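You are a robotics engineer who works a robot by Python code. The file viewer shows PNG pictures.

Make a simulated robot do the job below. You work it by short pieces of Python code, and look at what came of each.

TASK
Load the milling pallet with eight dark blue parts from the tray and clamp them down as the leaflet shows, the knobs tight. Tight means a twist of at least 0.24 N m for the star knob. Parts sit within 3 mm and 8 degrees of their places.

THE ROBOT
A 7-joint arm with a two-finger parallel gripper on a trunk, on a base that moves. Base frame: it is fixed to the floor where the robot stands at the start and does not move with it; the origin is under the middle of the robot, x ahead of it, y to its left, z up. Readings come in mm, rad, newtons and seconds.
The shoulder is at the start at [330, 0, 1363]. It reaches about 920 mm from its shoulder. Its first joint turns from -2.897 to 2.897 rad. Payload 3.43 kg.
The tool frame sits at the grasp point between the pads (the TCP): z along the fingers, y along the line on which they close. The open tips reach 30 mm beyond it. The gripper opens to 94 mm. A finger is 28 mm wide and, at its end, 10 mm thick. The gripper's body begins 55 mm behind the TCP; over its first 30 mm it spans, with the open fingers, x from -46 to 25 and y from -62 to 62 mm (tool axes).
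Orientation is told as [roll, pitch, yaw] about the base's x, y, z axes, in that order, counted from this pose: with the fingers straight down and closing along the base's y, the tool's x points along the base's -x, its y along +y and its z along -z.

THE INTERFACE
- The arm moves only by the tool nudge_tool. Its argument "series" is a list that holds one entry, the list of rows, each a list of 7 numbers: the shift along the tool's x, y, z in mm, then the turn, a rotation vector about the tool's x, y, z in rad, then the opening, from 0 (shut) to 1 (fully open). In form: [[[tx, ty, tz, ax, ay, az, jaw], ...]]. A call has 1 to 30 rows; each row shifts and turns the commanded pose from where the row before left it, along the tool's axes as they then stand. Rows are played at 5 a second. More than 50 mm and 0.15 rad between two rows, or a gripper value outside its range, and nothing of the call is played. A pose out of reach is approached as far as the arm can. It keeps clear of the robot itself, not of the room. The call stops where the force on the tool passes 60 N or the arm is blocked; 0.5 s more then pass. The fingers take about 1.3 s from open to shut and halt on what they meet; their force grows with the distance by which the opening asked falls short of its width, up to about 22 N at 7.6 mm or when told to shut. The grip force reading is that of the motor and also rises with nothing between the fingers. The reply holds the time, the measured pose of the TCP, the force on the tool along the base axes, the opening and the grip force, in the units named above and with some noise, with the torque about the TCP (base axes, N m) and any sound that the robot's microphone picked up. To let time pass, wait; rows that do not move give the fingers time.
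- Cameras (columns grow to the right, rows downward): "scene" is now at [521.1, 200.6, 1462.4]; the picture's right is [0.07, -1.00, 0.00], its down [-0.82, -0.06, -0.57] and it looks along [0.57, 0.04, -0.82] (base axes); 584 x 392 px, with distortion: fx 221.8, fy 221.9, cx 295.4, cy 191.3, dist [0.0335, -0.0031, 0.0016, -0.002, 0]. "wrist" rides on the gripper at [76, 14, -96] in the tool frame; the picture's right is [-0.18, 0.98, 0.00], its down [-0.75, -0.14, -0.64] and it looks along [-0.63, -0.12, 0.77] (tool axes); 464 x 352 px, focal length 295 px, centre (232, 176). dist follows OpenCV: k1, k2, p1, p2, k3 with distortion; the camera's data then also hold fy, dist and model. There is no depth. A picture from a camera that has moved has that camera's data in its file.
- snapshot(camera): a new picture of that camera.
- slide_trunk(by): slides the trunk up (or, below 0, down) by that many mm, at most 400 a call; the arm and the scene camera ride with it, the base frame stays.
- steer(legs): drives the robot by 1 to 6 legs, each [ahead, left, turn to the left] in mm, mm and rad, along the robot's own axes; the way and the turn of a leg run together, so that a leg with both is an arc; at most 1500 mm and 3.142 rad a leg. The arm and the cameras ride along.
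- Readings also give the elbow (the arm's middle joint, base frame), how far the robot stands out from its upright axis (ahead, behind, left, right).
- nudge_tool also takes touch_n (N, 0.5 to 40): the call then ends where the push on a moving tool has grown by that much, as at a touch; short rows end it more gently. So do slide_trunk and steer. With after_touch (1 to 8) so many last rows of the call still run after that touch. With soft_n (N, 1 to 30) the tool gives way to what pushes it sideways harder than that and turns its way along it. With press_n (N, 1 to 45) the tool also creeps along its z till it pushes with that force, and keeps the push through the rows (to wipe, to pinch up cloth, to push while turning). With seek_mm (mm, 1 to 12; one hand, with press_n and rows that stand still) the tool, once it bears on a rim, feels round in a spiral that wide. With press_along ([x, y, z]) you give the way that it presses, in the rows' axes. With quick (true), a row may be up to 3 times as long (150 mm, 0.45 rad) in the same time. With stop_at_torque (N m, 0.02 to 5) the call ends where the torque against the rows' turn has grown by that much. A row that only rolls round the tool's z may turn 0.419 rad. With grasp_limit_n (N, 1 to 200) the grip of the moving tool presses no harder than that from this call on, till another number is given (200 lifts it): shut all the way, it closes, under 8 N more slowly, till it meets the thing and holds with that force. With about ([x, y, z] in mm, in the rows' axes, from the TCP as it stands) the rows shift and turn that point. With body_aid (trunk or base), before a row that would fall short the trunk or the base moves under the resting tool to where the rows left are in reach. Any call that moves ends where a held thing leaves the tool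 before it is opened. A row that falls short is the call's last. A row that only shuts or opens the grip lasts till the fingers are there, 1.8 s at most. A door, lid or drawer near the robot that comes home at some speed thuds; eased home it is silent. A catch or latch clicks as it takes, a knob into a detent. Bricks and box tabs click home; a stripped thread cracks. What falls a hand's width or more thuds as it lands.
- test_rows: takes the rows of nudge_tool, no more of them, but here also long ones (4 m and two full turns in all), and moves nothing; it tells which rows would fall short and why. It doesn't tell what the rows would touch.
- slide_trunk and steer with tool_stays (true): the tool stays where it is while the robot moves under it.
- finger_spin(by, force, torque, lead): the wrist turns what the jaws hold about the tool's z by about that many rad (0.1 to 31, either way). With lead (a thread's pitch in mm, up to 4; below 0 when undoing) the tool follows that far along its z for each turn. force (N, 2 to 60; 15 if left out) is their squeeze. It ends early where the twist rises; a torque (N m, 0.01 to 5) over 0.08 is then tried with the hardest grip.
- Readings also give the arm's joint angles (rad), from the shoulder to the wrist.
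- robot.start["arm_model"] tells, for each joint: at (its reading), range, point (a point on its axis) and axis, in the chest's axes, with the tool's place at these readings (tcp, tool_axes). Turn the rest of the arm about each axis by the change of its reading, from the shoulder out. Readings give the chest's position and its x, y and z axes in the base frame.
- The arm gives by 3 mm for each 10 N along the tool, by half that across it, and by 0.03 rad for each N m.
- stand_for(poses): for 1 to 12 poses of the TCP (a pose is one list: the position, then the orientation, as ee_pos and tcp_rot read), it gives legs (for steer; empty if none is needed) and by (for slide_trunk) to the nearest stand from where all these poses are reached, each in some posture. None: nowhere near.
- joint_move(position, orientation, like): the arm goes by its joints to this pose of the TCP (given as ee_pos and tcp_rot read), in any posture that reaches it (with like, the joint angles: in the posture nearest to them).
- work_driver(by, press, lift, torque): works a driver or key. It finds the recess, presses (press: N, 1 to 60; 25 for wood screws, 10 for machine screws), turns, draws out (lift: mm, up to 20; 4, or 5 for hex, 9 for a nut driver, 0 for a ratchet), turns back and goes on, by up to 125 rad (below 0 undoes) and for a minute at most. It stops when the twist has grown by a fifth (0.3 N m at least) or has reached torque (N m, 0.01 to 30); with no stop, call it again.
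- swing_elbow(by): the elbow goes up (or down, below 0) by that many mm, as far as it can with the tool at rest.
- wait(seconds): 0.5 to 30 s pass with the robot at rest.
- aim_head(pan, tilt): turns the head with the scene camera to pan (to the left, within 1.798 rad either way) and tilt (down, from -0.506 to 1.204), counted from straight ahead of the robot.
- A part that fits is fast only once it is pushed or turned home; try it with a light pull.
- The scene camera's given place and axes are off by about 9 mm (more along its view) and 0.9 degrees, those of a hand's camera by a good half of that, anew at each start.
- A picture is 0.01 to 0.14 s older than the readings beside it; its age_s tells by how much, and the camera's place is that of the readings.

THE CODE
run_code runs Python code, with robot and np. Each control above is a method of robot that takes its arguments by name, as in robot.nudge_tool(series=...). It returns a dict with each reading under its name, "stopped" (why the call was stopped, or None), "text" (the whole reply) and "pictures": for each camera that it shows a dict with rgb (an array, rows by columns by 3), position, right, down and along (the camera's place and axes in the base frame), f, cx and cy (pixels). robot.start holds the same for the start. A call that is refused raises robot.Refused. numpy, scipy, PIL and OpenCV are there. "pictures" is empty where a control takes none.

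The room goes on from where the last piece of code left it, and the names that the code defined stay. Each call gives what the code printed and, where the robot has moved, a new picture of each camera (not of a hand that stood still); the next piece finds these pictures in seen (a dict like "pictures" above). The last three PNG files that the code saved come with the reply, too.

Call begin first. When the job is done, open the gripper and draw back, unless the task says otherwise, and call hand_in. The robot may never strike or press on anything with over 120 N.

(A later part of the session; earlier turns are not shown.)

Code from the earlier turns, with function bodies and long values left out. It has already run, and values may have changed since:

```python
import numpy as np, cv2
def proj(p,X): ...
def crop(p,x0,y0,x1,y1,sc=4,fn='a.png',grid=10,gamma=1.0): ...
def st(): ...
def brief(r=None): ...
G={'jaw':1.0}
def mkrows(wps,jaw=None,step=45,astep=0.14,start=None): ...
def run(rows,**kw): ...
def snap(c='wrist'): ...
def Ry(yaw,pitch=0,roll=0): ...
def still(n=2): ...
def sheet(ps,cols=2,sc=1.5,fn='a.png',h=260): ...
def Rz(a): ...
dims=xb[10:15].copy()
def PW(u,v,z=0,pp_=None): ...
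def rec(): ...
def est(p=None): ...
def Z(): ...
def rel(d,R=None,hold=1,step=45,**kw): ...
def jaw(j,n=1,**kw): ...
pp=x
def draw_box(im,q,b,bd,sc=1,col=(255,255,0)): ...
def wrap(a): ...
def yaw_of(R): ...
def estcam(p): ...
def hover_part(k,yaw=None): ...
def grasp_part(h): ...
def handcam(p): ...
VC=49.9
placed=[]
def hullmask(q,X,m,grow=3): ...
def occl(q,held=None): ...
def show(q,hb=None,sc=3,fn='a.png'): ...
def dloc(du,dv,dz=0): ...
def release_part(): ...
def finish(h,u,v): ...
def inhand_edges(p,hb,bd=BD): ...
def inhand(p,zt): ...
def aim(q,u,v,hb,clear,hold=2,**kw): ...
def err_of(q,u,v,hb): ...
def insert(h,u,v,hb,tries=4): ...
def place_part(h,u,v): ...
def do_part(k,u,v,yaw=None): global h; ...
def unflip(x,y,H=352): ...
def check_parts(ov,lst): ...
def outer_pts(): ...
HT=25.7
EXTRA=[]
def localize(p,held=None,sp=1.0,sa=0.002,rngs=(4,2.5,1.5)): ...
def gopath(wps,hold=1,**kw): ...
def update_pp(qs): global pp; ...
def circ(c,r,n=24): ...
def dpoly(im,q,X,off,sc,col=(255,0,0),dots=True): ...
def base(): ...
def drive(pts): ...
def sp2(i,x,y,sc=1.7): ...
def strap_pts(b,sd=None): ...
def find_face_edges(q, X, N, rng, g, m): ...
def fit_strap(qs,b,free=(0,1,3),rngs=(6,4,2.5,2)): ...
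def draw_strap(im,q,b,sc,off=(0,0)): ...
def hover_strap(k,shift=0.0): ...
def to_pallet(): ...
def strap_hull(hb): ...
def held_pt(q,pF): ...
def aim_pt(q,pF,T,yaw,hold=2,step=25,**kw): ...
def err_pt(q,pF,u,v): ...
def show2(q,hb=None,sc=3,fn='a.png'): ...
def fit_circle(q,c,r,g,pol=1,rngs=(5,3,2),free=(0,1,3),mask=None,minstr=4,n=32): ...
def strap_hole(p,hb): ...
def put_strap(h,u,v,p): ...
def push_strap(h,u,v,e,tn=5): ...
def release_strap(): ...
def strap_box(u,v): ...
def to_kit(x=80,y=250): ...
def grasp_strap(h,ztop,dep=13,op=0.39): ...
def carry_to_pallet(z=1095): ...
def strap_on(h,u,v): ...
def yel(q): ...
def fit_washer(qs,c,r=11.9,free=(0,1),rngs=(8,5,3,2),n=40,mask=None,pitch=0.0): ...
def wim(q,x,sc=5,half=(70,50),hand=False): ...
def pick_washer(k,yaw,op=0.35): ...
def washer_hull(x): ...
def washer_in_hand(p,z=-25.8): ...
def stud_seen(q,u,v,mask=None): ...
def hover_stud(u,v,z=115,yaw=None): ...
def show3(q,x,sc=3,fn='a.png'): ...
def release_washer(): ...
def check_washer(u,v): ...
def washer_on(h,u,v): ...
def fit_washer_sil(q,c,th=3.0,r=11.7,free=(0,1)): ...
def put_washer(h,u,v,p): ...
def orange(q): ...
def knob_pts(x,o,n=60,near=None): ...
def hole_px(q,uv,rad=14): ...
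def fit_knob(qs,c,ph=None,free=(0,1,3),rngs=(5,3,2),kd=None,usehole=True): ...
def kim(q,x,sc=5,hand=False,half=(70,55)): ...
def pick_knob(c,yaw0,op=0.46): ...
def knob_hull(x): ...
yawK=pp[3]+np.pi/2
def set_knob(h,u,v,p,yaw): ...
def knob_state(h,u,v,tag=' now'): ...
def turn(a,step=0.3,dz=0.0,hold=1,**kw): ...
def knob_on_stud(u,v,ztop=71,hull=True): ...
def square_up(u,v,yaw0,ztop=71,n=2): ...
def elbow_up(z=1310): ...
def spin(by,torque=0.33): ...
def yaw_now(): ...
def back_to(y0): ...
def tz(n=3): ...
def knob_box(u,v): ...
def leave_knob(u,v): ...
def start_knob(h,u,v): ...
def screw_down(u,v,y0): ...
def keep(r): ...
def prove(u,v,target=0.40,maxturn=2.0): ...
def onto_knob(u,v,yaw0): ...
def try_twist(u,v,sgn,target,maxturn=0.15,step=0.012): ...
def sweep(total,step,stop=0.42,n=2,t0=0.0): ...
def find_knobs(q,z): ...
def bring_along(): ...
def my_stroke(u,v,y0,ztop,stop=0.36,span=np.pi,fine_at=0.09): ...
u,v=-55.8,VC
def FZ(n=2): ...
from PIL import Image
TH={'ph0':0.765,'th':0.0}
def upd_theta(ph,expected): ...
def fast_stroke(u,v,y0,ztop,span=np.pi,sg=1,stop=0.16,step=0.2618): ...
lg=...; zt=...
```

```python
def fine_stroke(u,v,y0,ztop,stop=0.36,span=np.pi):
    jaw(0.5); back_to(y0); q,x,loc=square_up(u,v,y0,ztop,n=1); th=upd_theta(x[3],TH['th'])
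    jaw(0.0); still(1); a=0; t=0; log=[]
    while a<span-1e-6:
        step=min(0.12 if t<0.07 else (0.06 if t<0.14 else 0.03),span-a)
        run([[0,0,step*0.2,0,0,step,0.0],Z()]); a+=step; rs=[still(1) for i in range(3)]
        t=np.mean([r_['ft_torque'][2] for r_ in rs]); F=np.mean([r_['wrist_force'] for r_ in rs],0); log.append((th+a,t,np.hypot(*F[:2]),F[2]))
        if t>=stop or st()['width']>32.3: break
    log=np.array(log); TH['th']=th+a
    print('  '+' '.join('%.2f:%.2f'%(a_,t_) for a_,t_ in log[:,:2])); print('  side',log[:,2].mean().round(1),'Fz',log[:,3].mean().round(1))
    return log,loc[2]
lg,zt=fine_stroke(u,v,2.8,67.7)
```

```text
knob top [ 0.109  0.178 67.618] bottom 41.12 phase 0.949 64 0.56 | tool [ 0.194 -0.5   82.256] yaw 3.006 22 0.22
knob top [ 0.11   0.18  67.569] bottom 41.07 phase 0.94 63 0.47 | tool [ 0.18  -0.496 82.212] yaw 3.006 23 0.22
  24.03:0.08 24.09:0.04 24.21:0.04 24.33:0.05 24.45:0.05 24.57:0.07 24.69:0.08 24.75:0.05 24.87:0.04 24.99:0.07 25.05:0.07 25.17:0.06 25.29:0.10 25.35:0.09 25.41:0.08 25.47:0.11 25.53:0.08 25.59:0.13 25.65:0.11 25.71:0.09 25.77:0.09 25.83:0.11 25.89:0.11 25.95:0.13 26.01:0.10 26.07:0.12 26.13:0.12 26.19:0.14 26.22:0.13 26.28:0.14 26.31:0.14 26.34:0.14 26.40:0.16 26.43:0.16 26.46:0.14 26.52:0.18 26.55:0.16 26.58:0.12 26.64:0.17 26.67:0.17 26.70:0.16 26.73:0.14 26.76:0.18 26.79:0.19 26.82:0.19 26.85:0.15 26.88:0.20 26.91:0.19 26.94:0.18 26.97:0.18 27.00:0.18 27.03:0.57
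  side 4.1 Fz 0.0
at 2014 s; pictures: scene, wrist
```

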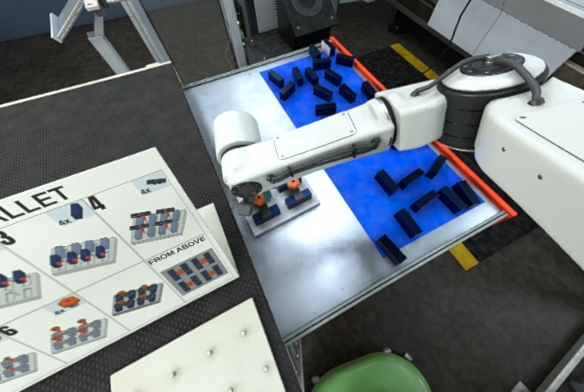

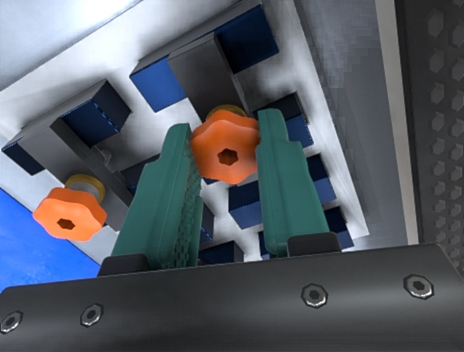

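```python
def logturn(steps,n=3,stop=0.5):
    log=[]
    for s in steps:
        run([[0,0,s*0.2,0,0,s,0.0],Z()]); TH['th']+=s; rs=[still(1) for i in range(n)]
        t=np.mean([r_['ft_torque'][2] for r_ in rs]); F=np.mean([r_['wrist_force'] for r_ in rs],0); log.append((TH['th'],t,np.hypot(*F[:2]),F[2]))
        if t*np.sign(s)>=stop or st()['width']>32.3: break
    log=np.array(log); print('  '+' '.join('%.2f:%.2f'%(a_,t_) for a_,t_ in log[:,:2])); print('  side',log[:,2].mean().round(1),'Fz',log[:,3].mean().round(1)); return log
print('now',tz(5))
lg=logturn([-0.015]*6+[-0.05]*4+[-0.15]*18,n=4)
```

```text
now 0.514
  27.02:0.07 27.00:-0.05 26.99:-0.06 26.97:-0.11 26.96:-0.07 26.94:-0.11 26.89:-0.10 26.84:-0.11 26.79:-0.09 26.74:-0.12 26.59:-0.10 26.44:-0.08 26.29:-0.07 26.14:-0.08 25.99:-0.07 25.84:-0.07 25.69:-0.08 25.54:-0.09 25.39:-0.06 25.24:-0.05 25.09:-0.07 24.94:-0.04 24.79:-0.06 24.64:-0.03 24.49:-0.03 24.34:-0.04 24.19:-0.04 24.04:-0.04
  side 3.1 Fz 0.1
at 2063 s; pictures: scene, wrist
```

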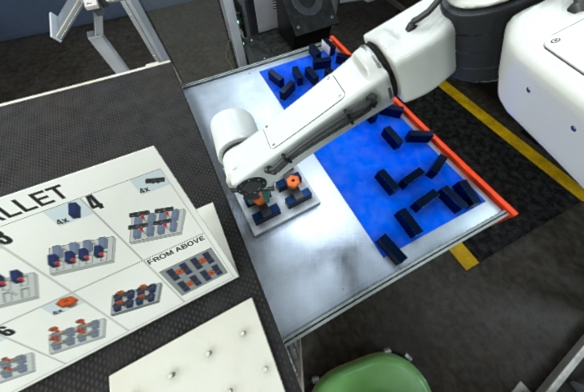

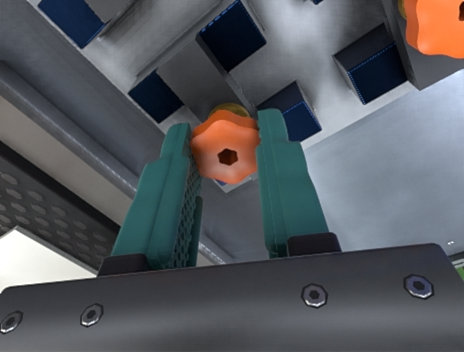

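```python
lg=logturn([0.25]*11+[0.05]*2+[0.015]*16,n=2,stop=0.36)
print(tz(4))
jaw(0.5); still(2); q,x,loc=knob_on_stud(u,v,67.2)
leave_knob(u,v); elbow_up(); brief()
print(placed,dims,HT)
```

```text
24.29:0.03 24.54:0.08 24.79:0.08 25.04:0.09 25.29:0.08 25.54:0.11 25.79:0.14 26.04:0.19 26.29:0.15 26.54:0.16 26.79:0.18 26.84:0.22 26.89:0.21 26.91:0.18 26.92:0.21 26.94:0.17 26.95:0.18 26.97:0.19 26.98:0.18 27.00:0.17 27.01:0.23 27.03:0.45
  side 2.1 Fz 6.5
0.45249999999999996
knob top [ 0.054  0.095 67.549] bottom 41.05 phase 0.992 63 0.25 | tool [ 0.425  0.151 84.854] yaw -0.107 34 0.24
t 2094.0 pos [1197.6, 133.7, 1070.3] rot [-0.001, -0.001, -0.109] F [0.8, 0.3, 0.3] T [0.0, -0.02, -0.02] w 46.4 g 0.0 q [0.449, 1.358, -1.796, 1.95, 1.286, -1.447, 1.646] elb [1084.6, -187.3, 1328.6]
[(85.8, 49.9), (25.9, 49.9), (-25.9, 49.9), (-85.8, 49.9), (85.8, -49.9), (25.9, -49.9), (-25.9, -49.9), (-85.8, -49.9)] [25.909 85.766 49.879 25.21  76.022] 25.7
at 2094 s; pictures: scene, wrist
```

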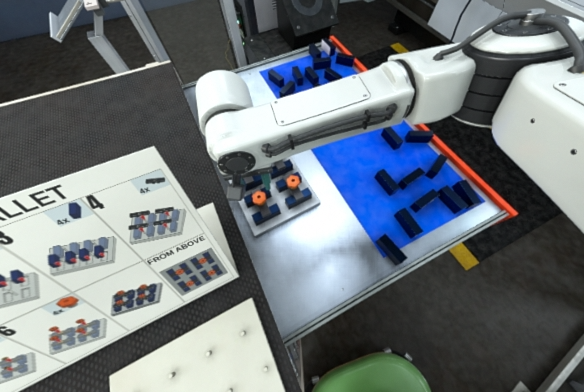

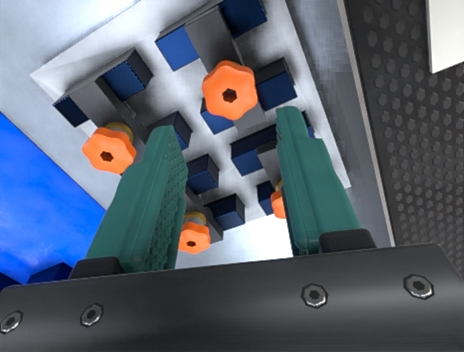

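```python
G['jaw']=1.0
OV={}
rel([0,0,15],hold=1)
for (u_,v_) in [(-55.8,VC),(55.8,VC),(55.8,-VC),(-55.8,-VC)]:
    gopath([(PW(u_,v_-45,120),yawK)],hold=3); OV[u_,v_]=snap()
sheet([OV[-55.8,VC],OV[55.8,VC],OV[-55.8,-VC],OV[55.8,-VC]],cols=2,sc=2,fn='a.png',h=250)
print(len(EXTRA))
```

```text
8
at 2105 s; pictures: scene, wrist, a.png
```

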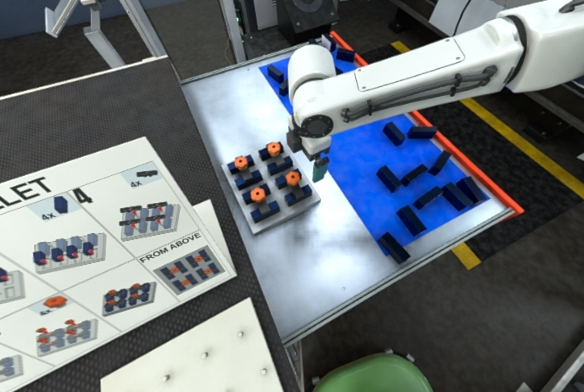

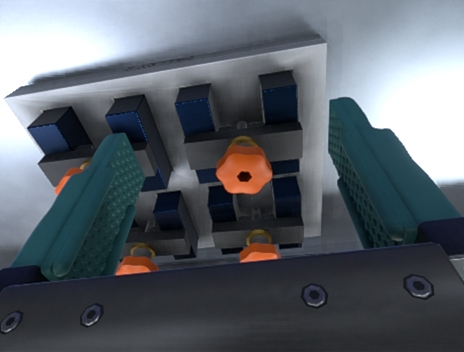

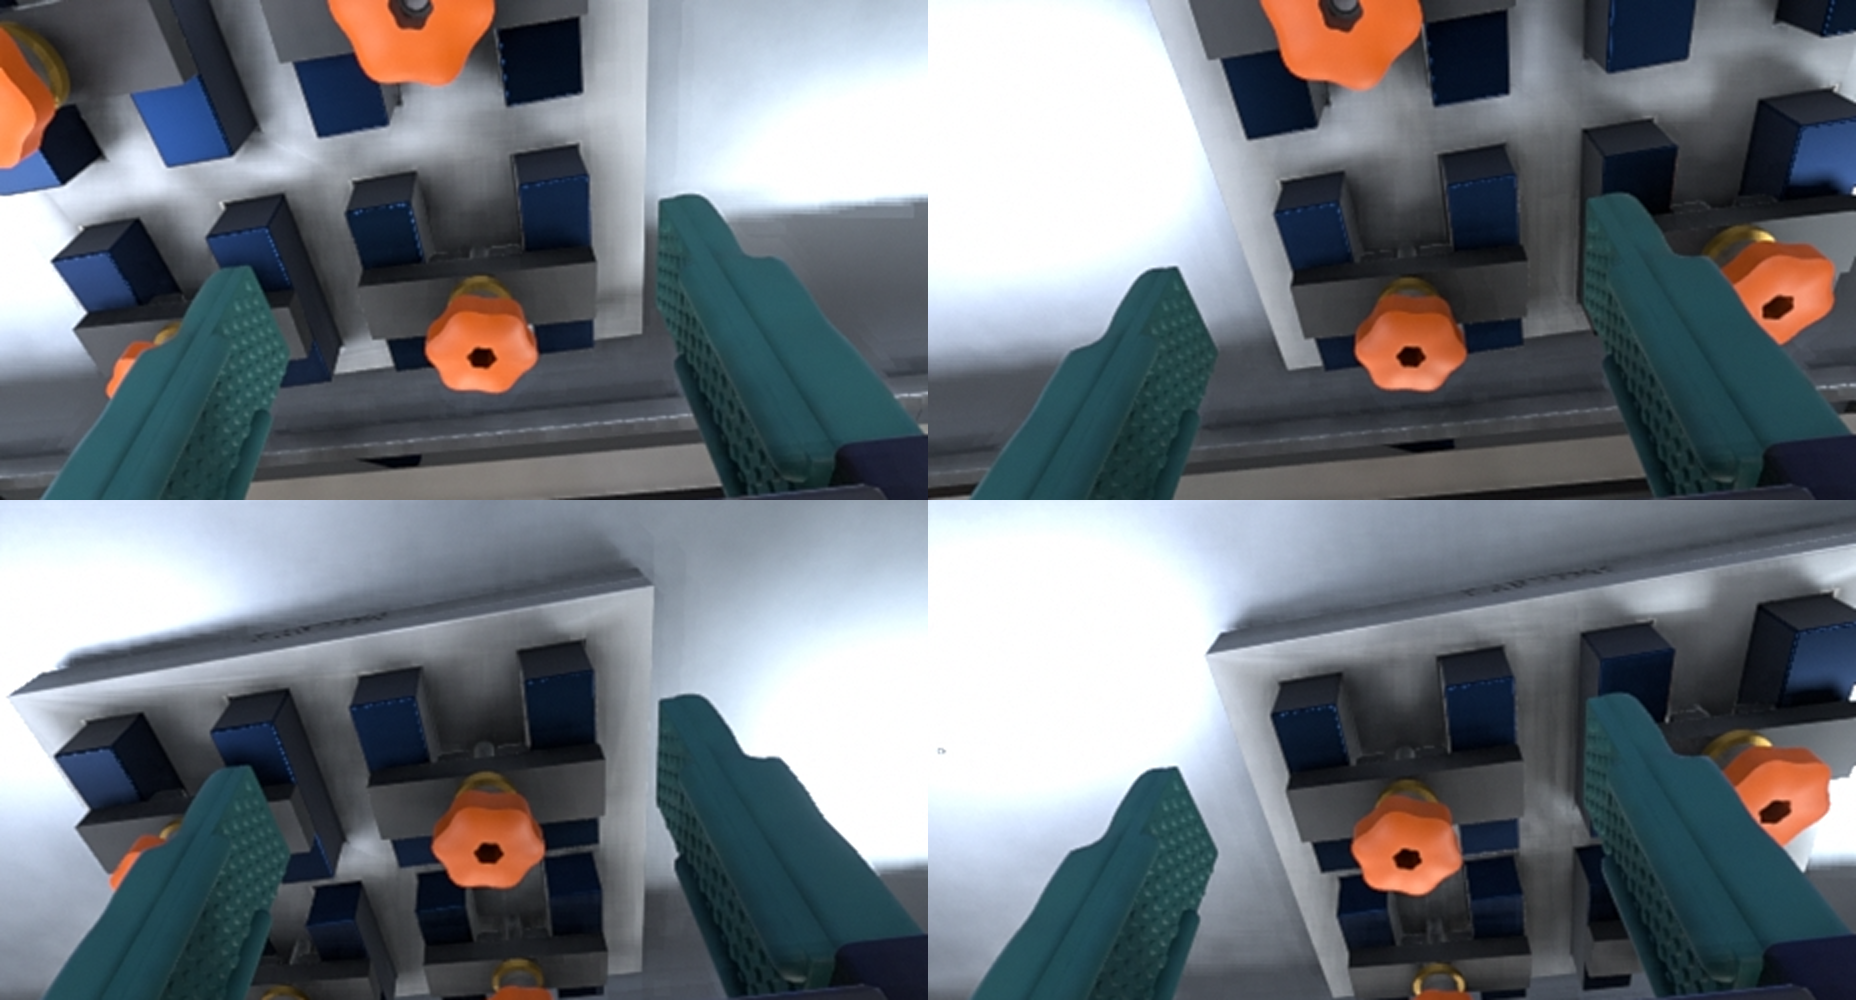

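```python
print([np.round(Rz(pp[3]).T@(X.mean(0)-PW(0,0,0)),0).tolist() for X in EXTRA])
u,v=55.8,-VC
q,x,loc=onto_knob(u,v,0.0)
TH={'ph0':x[3],'th':0.0}
jaw(0.0); still(2)
lg=logturn([-0.015]*4+[-0.05]*10+[-0.25]*9,n=3,stop=0.55)
brief()
```

```text
[[55.0, 50.0, 32.0], [-56.0, 50.0, 32.0], [55.0, -50.0, 32.0], [-56.0, -50.0, 32.0], [56.0, -50.0, 54.0], [56.0, 50.0, 54.0], [-56.0, -50.0, 54.0], [-56.0, 50.0, 54.0]]
knob top [-0.036 -0.075 67.855] bottom 41.35 phase 0.856 64 0.22 | tool [  1.151   1.466 104.195] yaw -0.008 26 0.19
knob top [ 0.146  0.222 67.493] bottom 40.99 phase 0.866 61 0.53 | tool [-1.016 -0.122 83.495] yaw -0.188 29 0.22
knob top [ 0.155  0.237 67.589] bottom 41.09 phase 0.87 61 0.54 | tool [ 0.315 -0.668 83.223] yaw -0.182 30 0.2
knob top [ 0.113  0.168 67.555] bottom 41.05 phase 0.866 62 0.55 | tool [-0.005  0.603 83.81 ] yaw -0.182 27 0.26
  -0.01:-0.36 -0.03:-0.36 -0.04:-0.31 -0.06:-0.34 -0.11:-0.33 -0.16:-0.26 -0.21:-0.16 -0.26:-0.18 -0.31:-0.11 -0.36:-0.09 -0.41:-0.04 -0.46:-0.07 -0.51:-0.05 -0.56:-0.05 -0.81:-0.05 -1.06:-0.04 -1.31:-0.04 -1.56:-0.04 -1.81:-0.01 -2.06:0.02 -2.31:0.00 -2.56:0.00 -2.81:0.00
  side 1.5 Fz 0.5
t 2149.9 pos [1325.3, 57.0, 1009.9] rot [-0.001, -0.001, 2.629] F [2.9, -0.4, -1.2] T [0.02, -0.02, 0.01] w 30.3 g 22.0 q [0.398, 1.445, -1.901, 1.475, 1.471, -1.234, -1.518] elb [1096.4, -175.2, 1328.6]
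at 2150 s; pictures: scene, wrist
```

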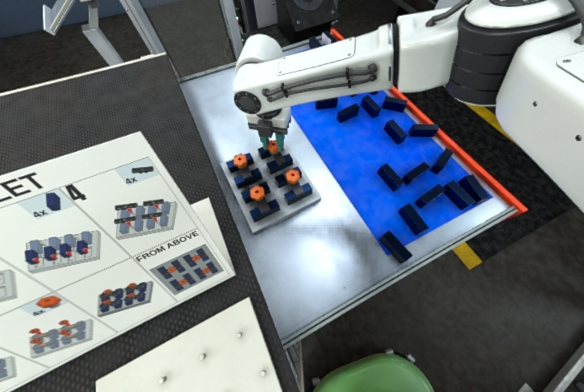

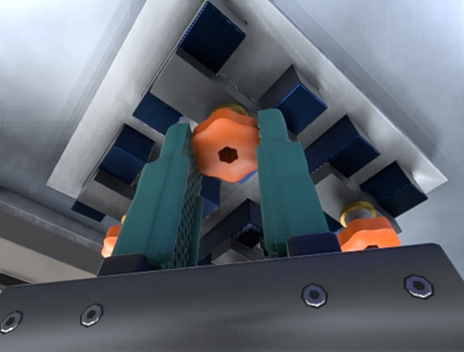

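```python
import io,contextlib
def quiet(f,*a,**k):
    b=io.StringIO()
    with contextlib.redirect_stdout(b): r=f(*a,**k)
    s=b.getvalue()
    for l in s.split('\n'):
        if 'NOTE' in l or 'STOPPED' in l: print(l)
    return r
def qstroke(u,v,ztop,sg,span=np.pi,y_cw=2.8,y_ccw=-0.2):
    y0=y_cw if sg>0 else y_ccw
    jaw(0.5); back_to(y0); q,x,loc=quiet(square_up,u,v,y0,ztop,n=1); th=upd_theta(x[3],TH['th'])
    jaw(0.0); still(1); n=int(np.ceil(span/0.27)); s=sg*span/n; ya=yaw_now()
    r=run([[0,0,s*0.2,0,0,s,0.0]]*n+[Z()],stop_at_torque=0.2); a=-(wrap(yaw_now()-ya+sg*span)-sg*span); TH['th']=th+a
    print('  theta',round(th,2),'->',round(TH['th'],2),'top',round(loc[2],2),'T',round(tz(2),2),'F',st()['wrist_force'])
    return r,loc[2]-a*0.2
zt=68.1
for i in range(6):
    r,zt=qstroke(u,v,zt,-1)
    if r.get('stopped'): break
```

```text
theta -2.81 -> -5.95 top 67.53 T 0.02 F [-0.8, -0.2, -3.7]
  theta -5.97 -> -9.12 top 68.96 T -0.03 F [-0.9, -5.5, -0.8]
  theta -9.16 -> -12.3 top 69.6 T 0.02 F [-1.5, -0.1, -1.5]
  theta -12.31 -> -15.45 top 70.6 T 0.04 F [0.4, 2.1, -2.4]
  theta -15.45 -> -18.6 top 71.03 T -0.04 F [4.0, 0.6, 0.0]
  theta -18.6 -> -21.75 top 70.79 T 0.01 F [2.5, -1.3, -1.1]
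at 2203 s; pictures: scene, wrist
```

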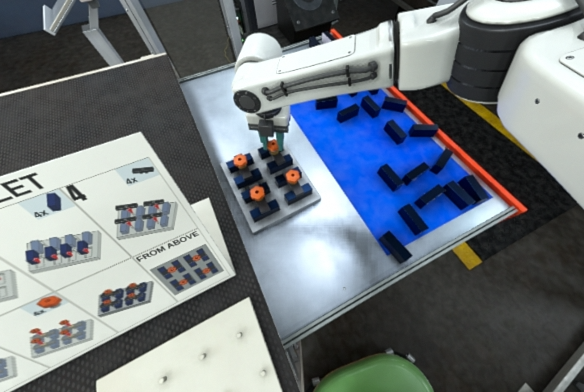

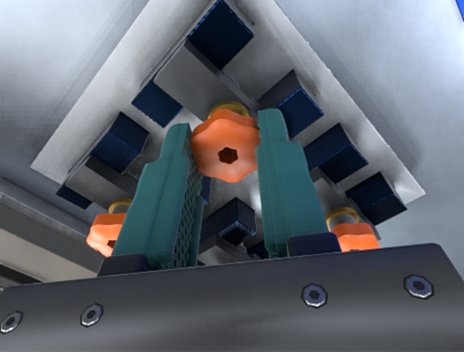

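```python
def seek_top(u,v,ztop,span=np.pi,s=0.04):
    jaw(0.5); back_to(-0.2); q,x,loc=square_up(u,v,-0.2,ztop,n=1); th=upd_theta(x[3],TH['th'])
    jaw(0.0); still(1); ya=yaw_now(); n=int(span/s)
    r=run([[0,0,-s*0.2,0,0,-s,0.0]]*n+[Z()],stop_at_torque=0.15); a=-(wrap(yaw_now()-ya-span/2)+span/2); TH['th']=th+a
    print('  theta',round(th,2),'->',round(TH['th'],2),'top',round(loc[2],2),'T',round(tz(2),2),'F',st()['wrist_force'])
    return r,loc[2]-a*0.2
zt=71.8
for i in range(2):
    r,zt=seek_top(u,v,zt)
    if r.get('stopped'): break
```

```text
knob top [ 0.209  0.195 71.433] bottom 44.93 phase 0.641 62 0.37 | tool [-0.486  0.689 88.047] yaw -0.414 21 0.26
knob top [ 0.141  0.134 71.251] bottom 44.75 phase 0.658 63 0.53 | tool [-0.152  0.686 86.492] yaw -0.403 22 0.24
  theta -21.78 -> -24.9 top 71.25 T 0.05 F [-4.8, 0.4, 2.3]
knob top [ 0.269  0.242 71.995] bottom 45.5 phase 0.632 62 0.49 | tool [-0.193  0.802 86.956] yaw -0.431 20 0.2
knob top [ 0.11   0.104 72.168] bottom 45.67 phase 0.643 62 0.64 | tool [ 0.599 -0.847 88.592] yaw -0.412 23 0.3
  theta -24.91 -> -28.03 top 72.17 T 0.02 F [-4.5, 0.3, 2.6]
at 2248 s; pictures: scene, wrist
```

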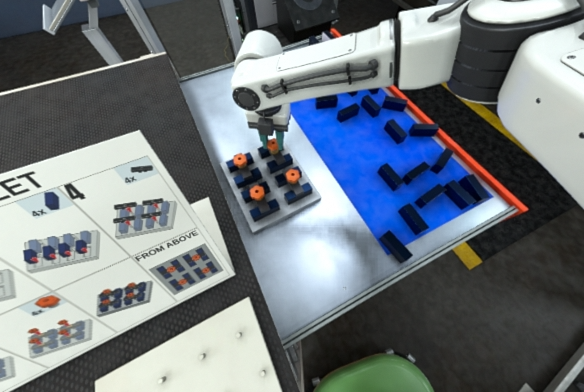

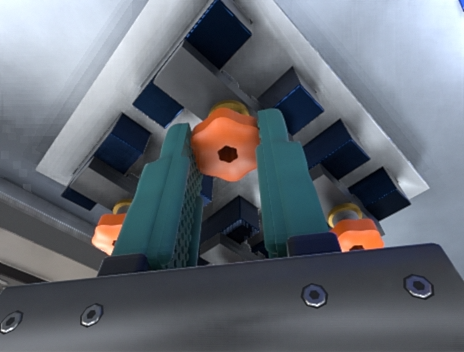

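```python
q,x,loc=knob_on_stud(u,v,72.5)
Fa,Ta,Pa=FZ(2); print(Fa,Ta,Pa)
for i in range(6):
    run([[0,0,-0.5,0,0,0,0.0],Z()]); Fb,Tb,Pb=FZ(2); print(i,(Pb-Pa).round(1),Fb,Tb)
    if Fb[2]<-4: break
q,x,loc=knob_on_stud(u,v,73.5)
```

```text
knob top [ 0.128  0.115 72.045] bottom 45.55 phase 0.614 54 0.45 | tool [ 0.497 -0.341 89.607] yaw 2.707 57 0.29
[-3.7  0.   1.9] [0.01 0.1  0.01] [1326.1   58.1 1013.6]
0 [ 0.  -0.1  0. ] [-2.8  1.1  1.8] [0.08 0.08 0.02]
1 [-0.4 -0.5  0. ] [-1.8  3.3  1.1] [0.07 0.01 0.03]
2 [-0.1 -0.3  0.1] [-2.7  1.1 -1.1] [0.07 0.1  0.02]
3 [-0.4 -0.6  0.5] [-1.5  2.9 -1. ] [ 0.08 -0.01  0.  ]
4 [-0.1 -0.5  0. ] [-2.3  1.6  0.5] [0.04 0.12 0.02]
5 [-0.4 -0.7  2.1] [0.5 0.1 0.1] [0.02 0.04 0.  ]
knob top [ 0.006  0.006 74.161] bottom 47.66 phase 0.602 51 0.44 | tool [ 0.353 -0.528 91.89 ] yaw 2.705 58 0.28
at 2256 s; pictures: scene, wrist
```

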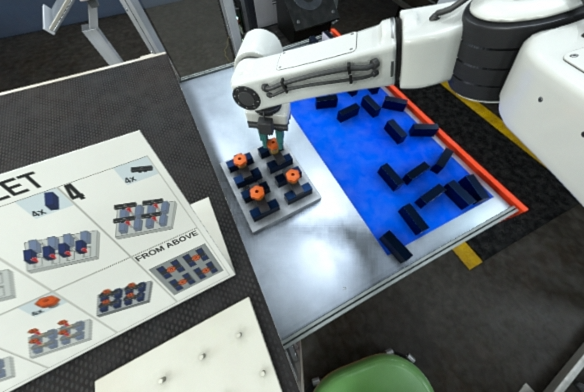

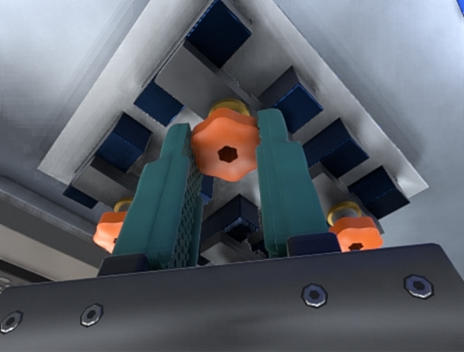

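```python
run([[0,0,-3,0,0,0,0.0]]*4+[Z()]*2)
p=snap(); h={}
x,n,m=fit_knob([handcam(p)],[0,0,-17.5],0.0); print('in hand',x[:4],n,round(m,2)); h['hx']=x
e=set_knob(h,u,v,p,yaw_now())
def settle_down(h,u,v):
    for i in range(20):
        run([[0,0,0.5,0,0,0,0.0],Z()]); Fb,Tb,Pb=FZ(2)
        if Fb[2]>2.0: break
    print(i,Fb,Tb); return knob_state(h,u,v)
e=settle_down(h,u,v)
```

```text
in hand [ -4.916   0.585 -17.5     0.976] 12 0.38
STOPPED: stopped in row 2: the held thing left the tool; the commanded pose is now the measured one
Traceback (most recent call last):
  File "code98", line 6, in set_knob
    aim_pt(q,pF,PW(u,v,SH+5),yaw,step=12)
    ~~~~~~^^^^^^^^^^^^^^^^^^^^^^^^^^^^^^^
  File "code70", line 8, in aim_pt
    R=Ry(yaw); return run(mkrows([(np.array(T)-R@R0.T@np.array(pF,float),R)],start=(q['P'],q['R']),step=step)+[Z()]*hold,**kw)
                      ~~~^^^^^^^^^^^^^^^^^^^^^^^^^^^^^^^^^^^^^^^^^^^^^^^^^^^^^^^^^^^^^^^^^^^^^^^^^^^^^^^^^^^^^^^^^^^^^^^^^^^^^
  File "code9", line 5, in run
    r=keep(robot.nudge_tool(series=[rows[i:i+30]],**kw))
  File "code109", line 10, in keep
    if 'left the tool' in r['stopped']: raise RuntimeError('DROPPED')
                                        ^^^^^^^^^^^^^^^^^^^^^^^^^^^^^
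RuntimeError: DROPPED
at 2258 s; pictures: scene, wrist
```

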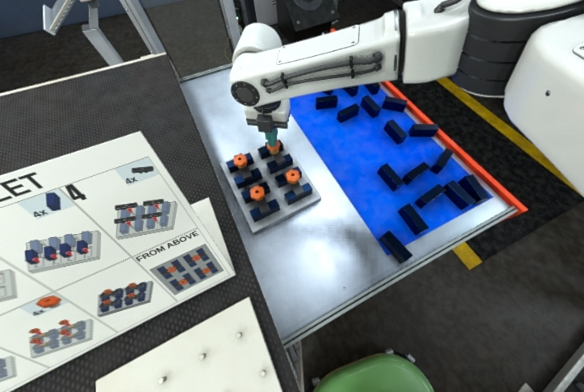

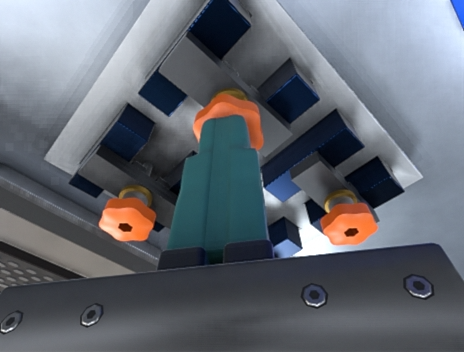

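```python
brief()
r=robot.nudge_tool(series=[[[0,0,-6,0,0,0,0.0],[0,0,-6,0,0,0,0.0],[0,0,0,0,0,0,0.0]]]); print(r['stopped'])
jaw(0.5); still(2); brief()
q,x,loc=knob_on_stud(u,v,73)
crop(q,160,40,300,180,6,'a.png',grid=0)
```

```text
t 2258.4 pos [1324.3, 58.3, 1026.8] rot [0.0, 0.001, 2.705] F [-0.4, 0.1, -0.5] T [-0.04, 0.03, 0.01] w 0.1 g 17.7 q [0.407, 1.473, -1.885, 1.503, 1.491, -1.253, -1.587] elb [1095.1, -176.9, 1337.9]
None
t 2260.8 pos [1324.6, 59.3, 1038.4] rot [0.0, 0.001, 2.703] F [0.2, -0.3, 0.8] T [-0.01, 0.01, 0.01] w 47.1 g 0.1 q [0.414, 1.489, -1.868, 1.52, 1.501, -1.271, -1.58] elb [1098.9, -181.8, 1342.1]
knob top [-0.142 -0.127 72.99 ] bottom 46.49 phase 0.639 62 0.16 | tool [ -0.824   1.189 115.207] yaw 2.704 63 0.23
at 2261 s; pictures: scene, wrist, a.png
```

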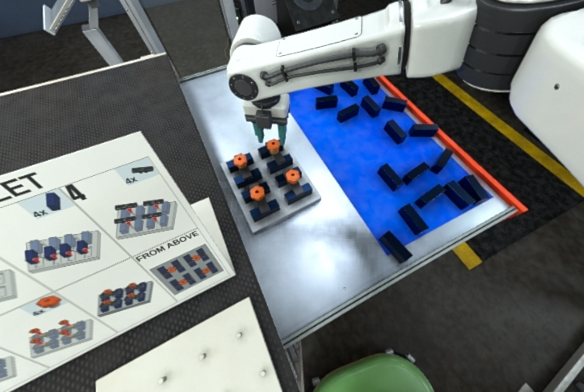

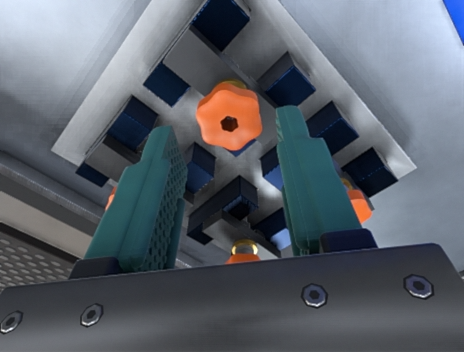

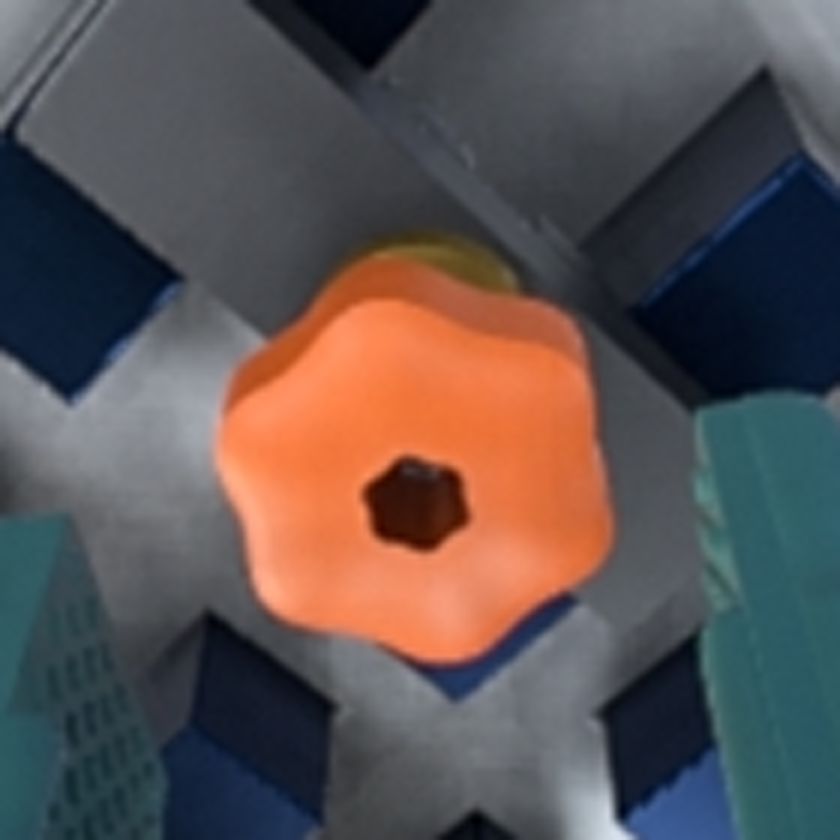

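```python
print('pallet shift est',q['dx'],q['da'])
TH={'ph0':x[3],'th':0.0}
def onto_knob2(u,v,yaw0,ztop):
    G['jaw']=0.5; P_,_=est(); gopath([((P_[0],P_[1],max(P_[2],PW(0,0,120)[2])),yaw_now()),(PW(u,v,120),yaw0),(PW(u,v,ztop+38),yaw0)],hold=2)
    q,x,loc=knob_on_stud(u,v,ztop); yaw=yaw0+wrap(6*(x[3]-yaw0))/6
    run(mkrows([(PW(u,v,ztop+37),Ry(yaw))],start=(q['P'],q['R']))+[Z()]*2)
    r=rel([0,0,-20],hold=0,step=4,touch_n=3)
    if r.get('stopped'): raise RuntimeError('touch')
    still(2); return square_up(u,v,yaw,ztop)
q,x,loc=onto_knob2(u,v,2.8,72.8); TH['ph0']=x[3]
zt=72.6
for i in range(7):
    r,zt=qstroke(u,v,zt,1)
    if r.get('stopped'): break
```

```text
pallet shift est [-0.221  1.192  0.595] [ 0.001 -0.     0.001]
knob top [-0.172 -0.192 72.867] bottom 46.37 phase 0.636 60 0.18 | tool [  0.584   0.949 111.648] yaw 2.8 67 0.22
knob top [ 0.12   0.113 72.832] bottom 46.33 phase 0.658 63 0.36 | tool [-0.204 -0.126 89.907] yaw 2.736 61 0.21
knob top [ 0.124  0.117 72.837] bottom 46.34 phase 0.654 63 0.33 | tool [-0.203 -0.124 89.912] yaw 2.736 61 0.2
  theta 0.0 -> 3.15 top 72.85 T -0.04 F [-0.6, -1.5, 0.7]
  theta 3.14 -> 6.29 top 71.96 T 0.0 F [6.1, 0.0, -0.5]
  theta 6.28 -> 9.42 top 71.76 T 0.0 F [4.6, 0.2, 0.4]
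  theta 9.42 -> 12.56 top 70.89 T -0.02 F [5.4, -1.3, -0.4]
  theta 12.55 -> 15.69 top 70.63 T 0.01 F [3.0, -1.0, 0.4]
  theta 15.69 -> 18.83 top 69.91 T 0.03 F [2.4, 4.3, 1.2]
  theta 18.82 -> 21.96 top 68.86 T 0.05 F [5.5, -1.9, 0.1]
at 2325 s; pictures: scene, wrist
```

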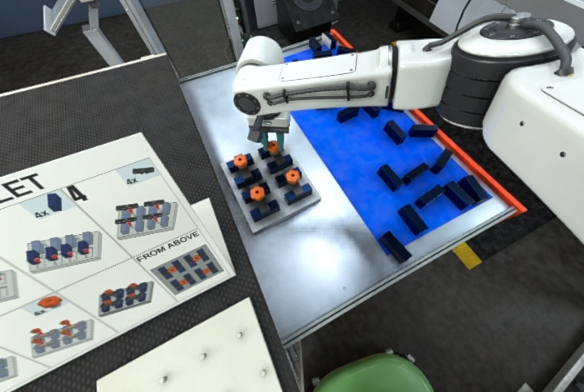

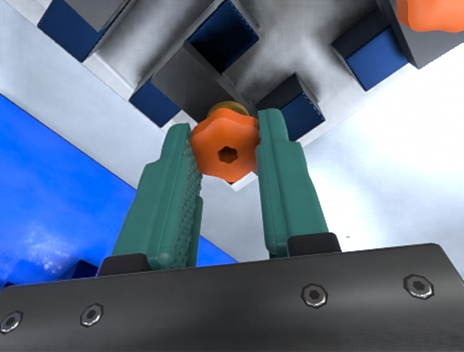

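```python
r,zt=qstroke(u,v,zt,1,span=np.pi*2/3)
lg,zt=fine_stroke(u,v,2.8,zt,stop=0.38)
```

```text
theta 21.95 -> 24.05 top 68.13 T 0.05 F [3.5, 2.8, 0.3]
knob top [-0.064 -0.067 68.077] bottom 41.58 phase 0.696 62 0.37 | tool [-0.098  0.315 83.961] yaw 2.785 62 0.24
knob top [-0.055 -0.058 68.066] bottom 41.57 phase 0.694 62 0.35 | tool [-0.088  0.324 83.958] yaw 2.785 63 0.25
  24.17:0.07 24.23:0.05 24.35:0.08 24.41:0.06 24.53:0.06 24.65:0.08 24.71:0.09 24.77:0.17 24.80:0.18 24.83:0.21 24.86:0.22 24.89:0.24 24.92:0.27 24.95:0.30 24.98:0.32 25.01:0.35 25.04:0.38
  side 1.9 Fz 2.0
at 2362 s; pictures: scene, wrist
```

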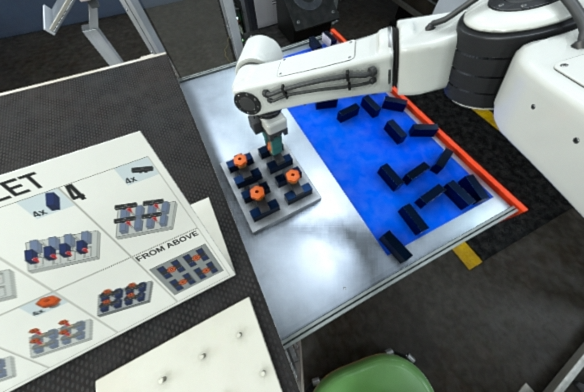

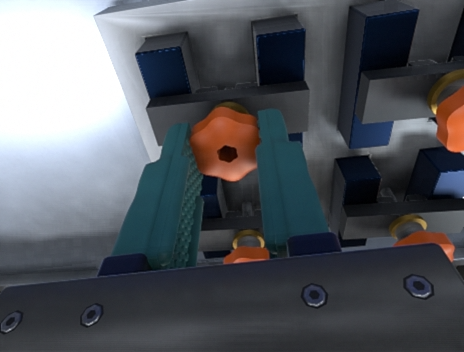

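```python
lg=logturn([-0.1]*5,n=1,stop=0.6)
zt=67.8
for i in range(7):
    r,zt=qstroke(u,v,zt,-1)
    if r.get('stopped'): break
jaw(0.5); back_to(-0.2); q,x,loc=square_up(u,v,-0.2,zt,n=2)
ps=snap('scene')
im=cv2.resize(ps['rgb'],None,fx=2,fy=2,interpolation=cv2.INTER_CUBIC)
for (u_,v_) in [(-170,-40),(-170,-90),(0,-150),(-100,-150),(100,-150),(-200,-60),(-130,-104),(130,-104),(-130,104)]:
    uv=proj(ps,PW(u_,v_,-18)); cv2.circle(im,tuple(int(2*c) for c in uv),4,(255,0,0),1); cv2.putText(im,'%d,%d'%(u_,v_),tuple(int(2*c)+4 for c in uv),0,.35,(255,0,0),1)
Image.fromarray(im).save('a.png')
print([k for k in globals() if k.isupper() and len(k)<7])
```

```text
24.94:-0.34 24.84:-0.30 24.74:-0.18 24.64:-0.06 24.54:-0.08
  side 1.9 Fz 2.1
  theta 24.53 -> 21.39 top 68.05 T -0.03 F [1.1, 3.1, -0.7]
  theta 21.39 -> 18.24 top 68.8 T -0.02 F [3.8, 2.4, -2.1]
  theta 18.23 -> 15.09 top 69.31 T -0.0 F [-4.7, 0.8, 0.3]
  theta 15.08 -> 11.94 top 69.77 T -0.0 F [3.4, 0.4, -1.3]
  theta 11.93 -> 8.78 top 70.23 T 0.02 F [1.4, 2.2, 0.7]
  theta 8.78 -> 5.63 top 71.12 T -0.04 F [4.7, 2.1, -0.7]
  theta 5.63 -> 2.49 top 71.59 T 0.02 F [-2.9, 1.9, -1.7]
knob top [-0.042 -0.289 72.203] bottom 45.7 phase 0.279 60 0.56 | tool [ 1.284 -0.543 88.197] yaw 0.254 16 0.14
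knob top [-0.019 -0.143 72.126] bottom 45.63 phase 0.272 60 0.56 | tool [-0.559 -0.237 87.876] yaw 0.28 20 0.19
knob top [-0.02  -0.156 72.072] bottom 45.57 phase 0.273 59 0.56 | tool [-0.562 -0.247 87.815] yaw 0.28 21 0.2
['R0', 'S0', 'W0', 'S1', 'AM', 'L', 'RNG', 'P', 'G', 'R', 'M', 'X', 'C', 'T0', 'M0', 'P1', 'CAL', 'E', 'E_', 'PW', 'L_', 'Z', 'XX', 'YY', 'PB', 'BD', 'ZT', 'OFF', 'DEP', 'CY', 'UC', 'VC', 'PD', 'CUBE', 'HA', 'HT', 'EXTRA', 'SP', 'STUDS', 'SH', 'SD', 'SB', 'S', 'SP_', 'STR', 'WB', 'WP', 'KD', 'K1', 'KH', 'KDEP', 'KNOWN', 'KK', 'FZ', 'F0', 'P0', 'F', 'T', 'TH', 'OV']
at 2430 s; pictures: scene, wrist, a.png
```

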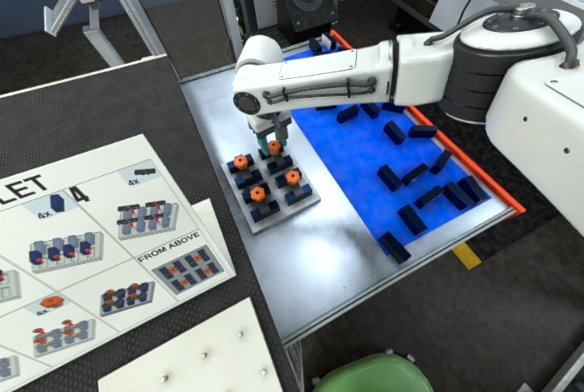

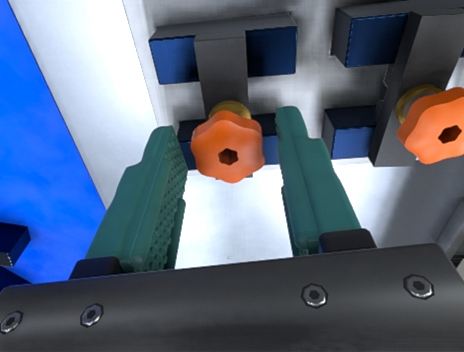

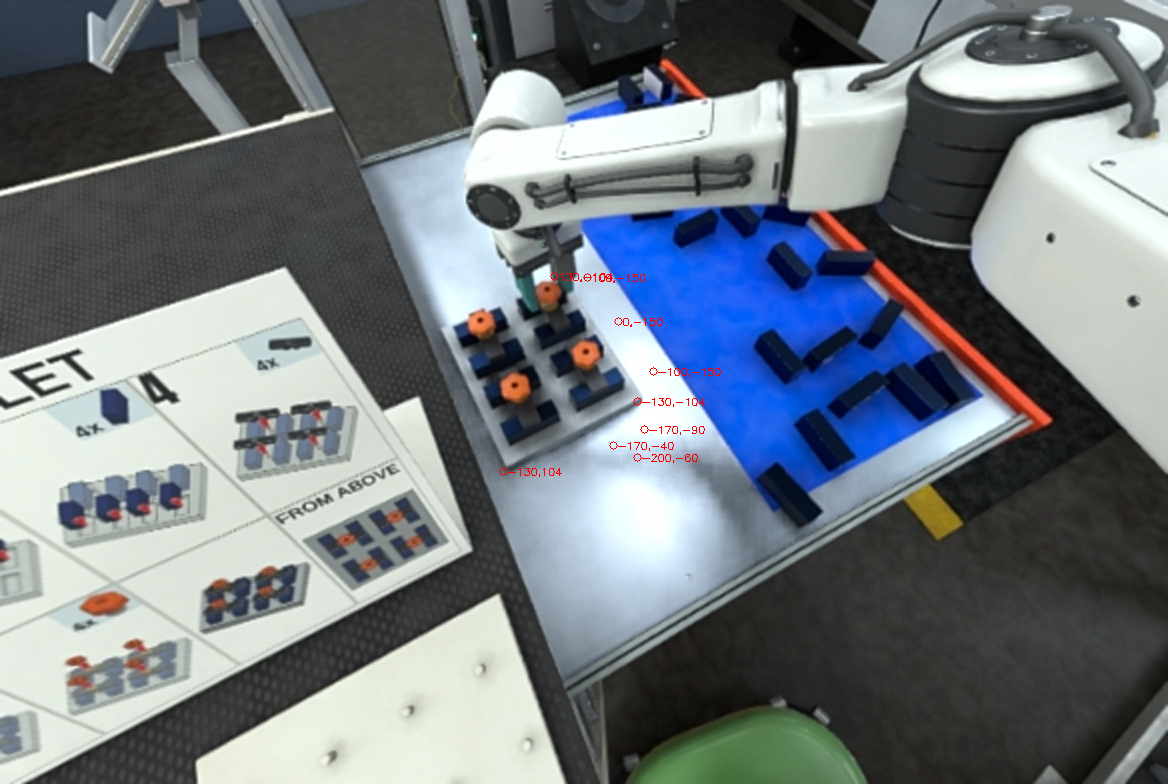

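```python
r=robot.finger_spin(by=-6.0,lead=-1.25)
print(r['text']); brief()
```

```text
t: 2439.1
ee_pos: [1325.6, 58.7, 1020.1]
tcp_rot: [0.004, -0.005, -2.512]
wrist_force: [-0.4, -0.6, -0.4]
ft_torque: [-0.01, -0.04, 0.03]
width: 30.7
grip_force: 12.3
joint angles: [0.407, 1.408, -1.84, 1.473, 1.428, -1.297, -2.667]
elbow: [1094.3, -177.4, 1320.6]
trunk travel left (down, up): [-586.0, 24.0]
robot x, y, heading: [413.3, -58.5, -0.004]
stands out: [1008.0, 450.0, 325.0, 328.0]
chest position: [746.2, -63.0, 1390.9]
chest axes: [[1.0, -0.0051, -0.0002], [0.0051, 1.0, 0.0], [0.0002, 0.0, 1.0]]
head pan, tilt: [-0.3, 1.1]
fingers rolled: -3.491
strokes: 2
stopped: it has come off its thread and is still held
t 2429.6 pos [1324.7, 57.2, 1012.9] rot [-0.004, 0.004, 0.279] F [-0.4, 0.1, -0.6] T [0.01, 0.05, 0.01] w 46.7 g 0.0 q [0.417, 1.372, -1.813, 1.473, 1.391, -1.319, 0.819] elb [1090.8, -176.5, 1308.9]
at 2439 s; pictures: scene, wrist
```

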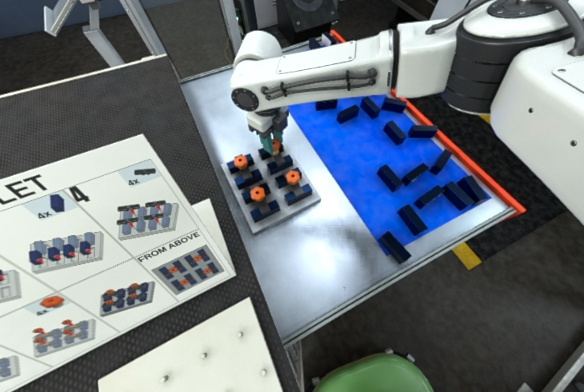

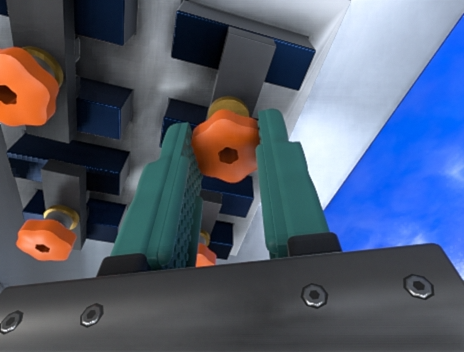

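```python
keep(r); G['jaw']=0.0; still(2); brief()
r=run([[0,0,-2,0,0,0,0.0]]*8+[Z()],touch_n=5)
assert not r.get('stopped')
p=snap(); x,n,m=fit_knob([handcam(p)],[0,0,-16.0],0.0); print('in hand',x[:4],n,round(m,2))
xz,n,m=fit_knob([handcam(p)],x,x[3],free=(0,1,2,3)); print('free z',xz[:4],n,round(m,2))
assert n>30
r=run([[0,0,-10,0,0,0,0.0]]*4+[Z()]); brief()
def turn_to(yaw):
    y=yaw_now(); y=y+2*np.pi if y<-1.5 else y
    turn(y-yaw,step=0.3)
turn_to(0.9); elbow_up()
gopath([(PW(-200,-80,140),0.9),(PW(-200,-80,60),0.9)],hold=2); brief()
```

```text
STOPPED: it has come off its thread and is still held
t 2440.0 pos [1325.1, 59.1, 1020.1] rot [0.004, -0.005, -2.512] F [0.1, -1.0, 0.3] T [-0.01, -0.01, 0.0] w 30.5 g 21.3 q [0.407, 1.408, -1.84, 1.475, 1.428, -1.299, -2.667] elb [1094.3, -177.4, 1320.6]
in hand [  0.017   0.198 -16.      0.01 ] 43 0.52
free z [  1.481  -0.145 -18.37    1.043] 46 0.35
t 2443.2 pos [1325.4, 58.9, 1076.9] rot [0.004, -0.005, -2.512] F [-0.7, -0.9, -0.4] T [-0.01, 0.04, 0.0] w 30.5 g 21.2 q [0.435, 1.478, -1.766, 1.546, 1.48, -1.381, -2.648] elb [1094.9, -186.2, 1348.9]
t 2448.9 pos [1080.7, -21.4, 985.1] rot [0.003, -0.004, 0.906] F [-0.1, -0.8, 0.1] T [0.01, 0.02, -0.02] w 30.8 g 22.4 q [1.011, 1.236, -2.087, 2.374, 0.969, -1.48, 0.571] elb [955.9, -335.4, 1238.9]
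at 2449 s; pictures: scene, wrist
```

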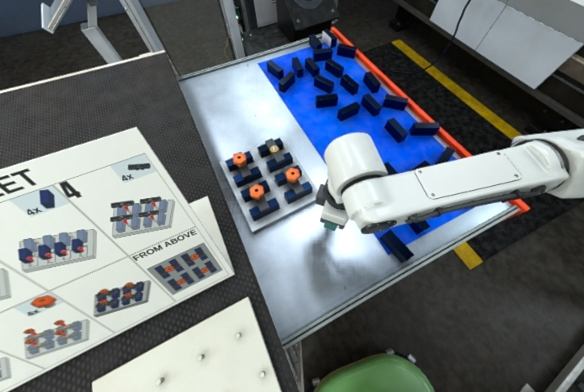

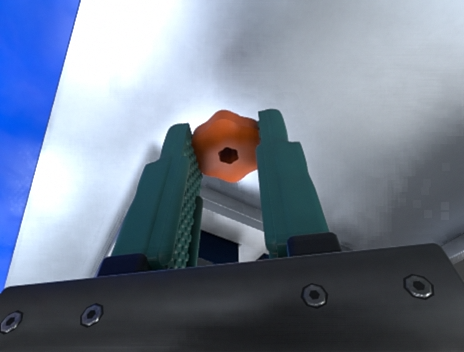

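```python
elbow_up()
r=rel([0,0,-18],step=5,hold=0,touch_n=2.5); assert not r.get('stopped')
r=rel([0,0,-30],step=1.5,hold=0,touch_n=2.5); brief(); assert r.get('stopped')
for i in range(14):
    Fb,Tb,Pb=FZ(2)
    if Fb[2]>1.5: break
    run([[0,0,0.5,0,0,0,0.0],Z()])
print(i,Fb,Pb)
jaw(0.5); still(2)
q=estcam(snap()); x,n,m=fit_knob([q],q['P']+[0,0,-17.0]); print(x[:4],n,m,q['P']); kpark=x[:3].copy(); kph=x[3]
rel([0,0,25],step=8,hold=0); rel([0,0,60],hold=2)
q=estcam(snap()); x,n,m=fit_knob([q],kpark,kph); print(x[:4],n,m)
```

```text
STOPPED: stopped in row 17: the force on the tool changed by as much as was asked; the commanded po
t 2455.0 pos [1081.4, -21.7, 945.9] rot [0.003, -0.004, 0.906] F [0.2, 0.4, 1.1] T [0.0, 0.02, -0.01] w 30.8 g 21.7 q [0.899, 1.365, -2.258, 2.297, 0.927, -1.232, 0.675] elb [987.9, -325.3, 1279.5]
2 [0.  1.1 4. ] [1080.5  -20.6  944.1]
[1081.021  -19.668  927.391    0.9  ] 33 0.12435078370304041 [1080.198  -20.81   944.391]
[1080.334  -20.193  927.391    0.908] 61 0.4776556313551953
at 2462 s; pictures: scene, wrist
```

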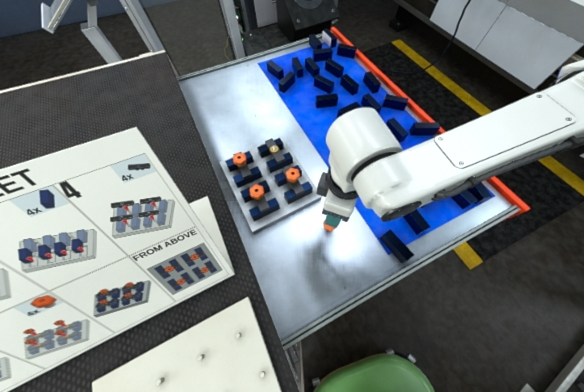

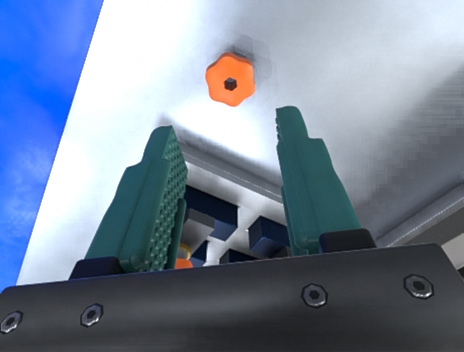

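```python
u,v=-55.8,VC
rel([0,0,40],hold=0); elbow_up()
q,x,loc=onto_knob2(u,v,0.0,67.3); TH={'ph0':x[3],'th':0.0}
jaw(0.0); still(2)
lg=logturn([-0.015]*4+[-0.1]*4+[-0.25]*10,n=2,stop=0.45)
brief()
```

```text
knob top [ 0.07   0.161 67.348] bottom 40.85 phase 0.986 62 0.24 | tool [ -0.225  -0.192 104.857] yaw -0.004 40 0.26
knob top [ 0.074  0.153 67.442] bottom 40.94 phase 0.991 61 0.2 | tool [ 0.694 -0.59  85.132] yaw -0.056 32 0.3
knob top [ 0.039  0.079 67.378] bottom 40.88 phase 0.989 61 0.16 | tool [ 0.024 -0.084 83.581] yaw -0.055 30 0.23
knob top [ 0.036  0.074 67.376] bottom 40.88 phase 0.989 61 0.18 | tool [ 0.019 -0.084 83.584] yaw -0.055 30 0.23
  -0.01:-0.14 -0.03:-0.09 -0.04:-0.14 -0.06:-0.10 -0.16:-0.14 -0.26:-0.12 -0.36:-0.10 -0.46:-0.10 -0.71:-0.10 -0.96:-0.10 -1.21:-0.06 -1.46:-0.04 -1.71:-0.06 -1.96:-0.03 -2.21:-0.03 -2.46:-0.03 -2.71:-0.00 -2.96:-0.05
  side 2.5 Fz 0.0
t 2493.2 pos [1195.4, 134.1, 1008.1] rot [-0.003, 0.001, 2.895] F [-4.8, -2.6, -2.4] T [0.23, 0.12, -0.03] w 30.5 g 22.1 q [0.358, 1.536, -2.058, 1.908, 1.361, -1.124, -1.295] elb [1100.0, -161.9, 1363.8]
at 2493 s; pictures: scene, wrist
```

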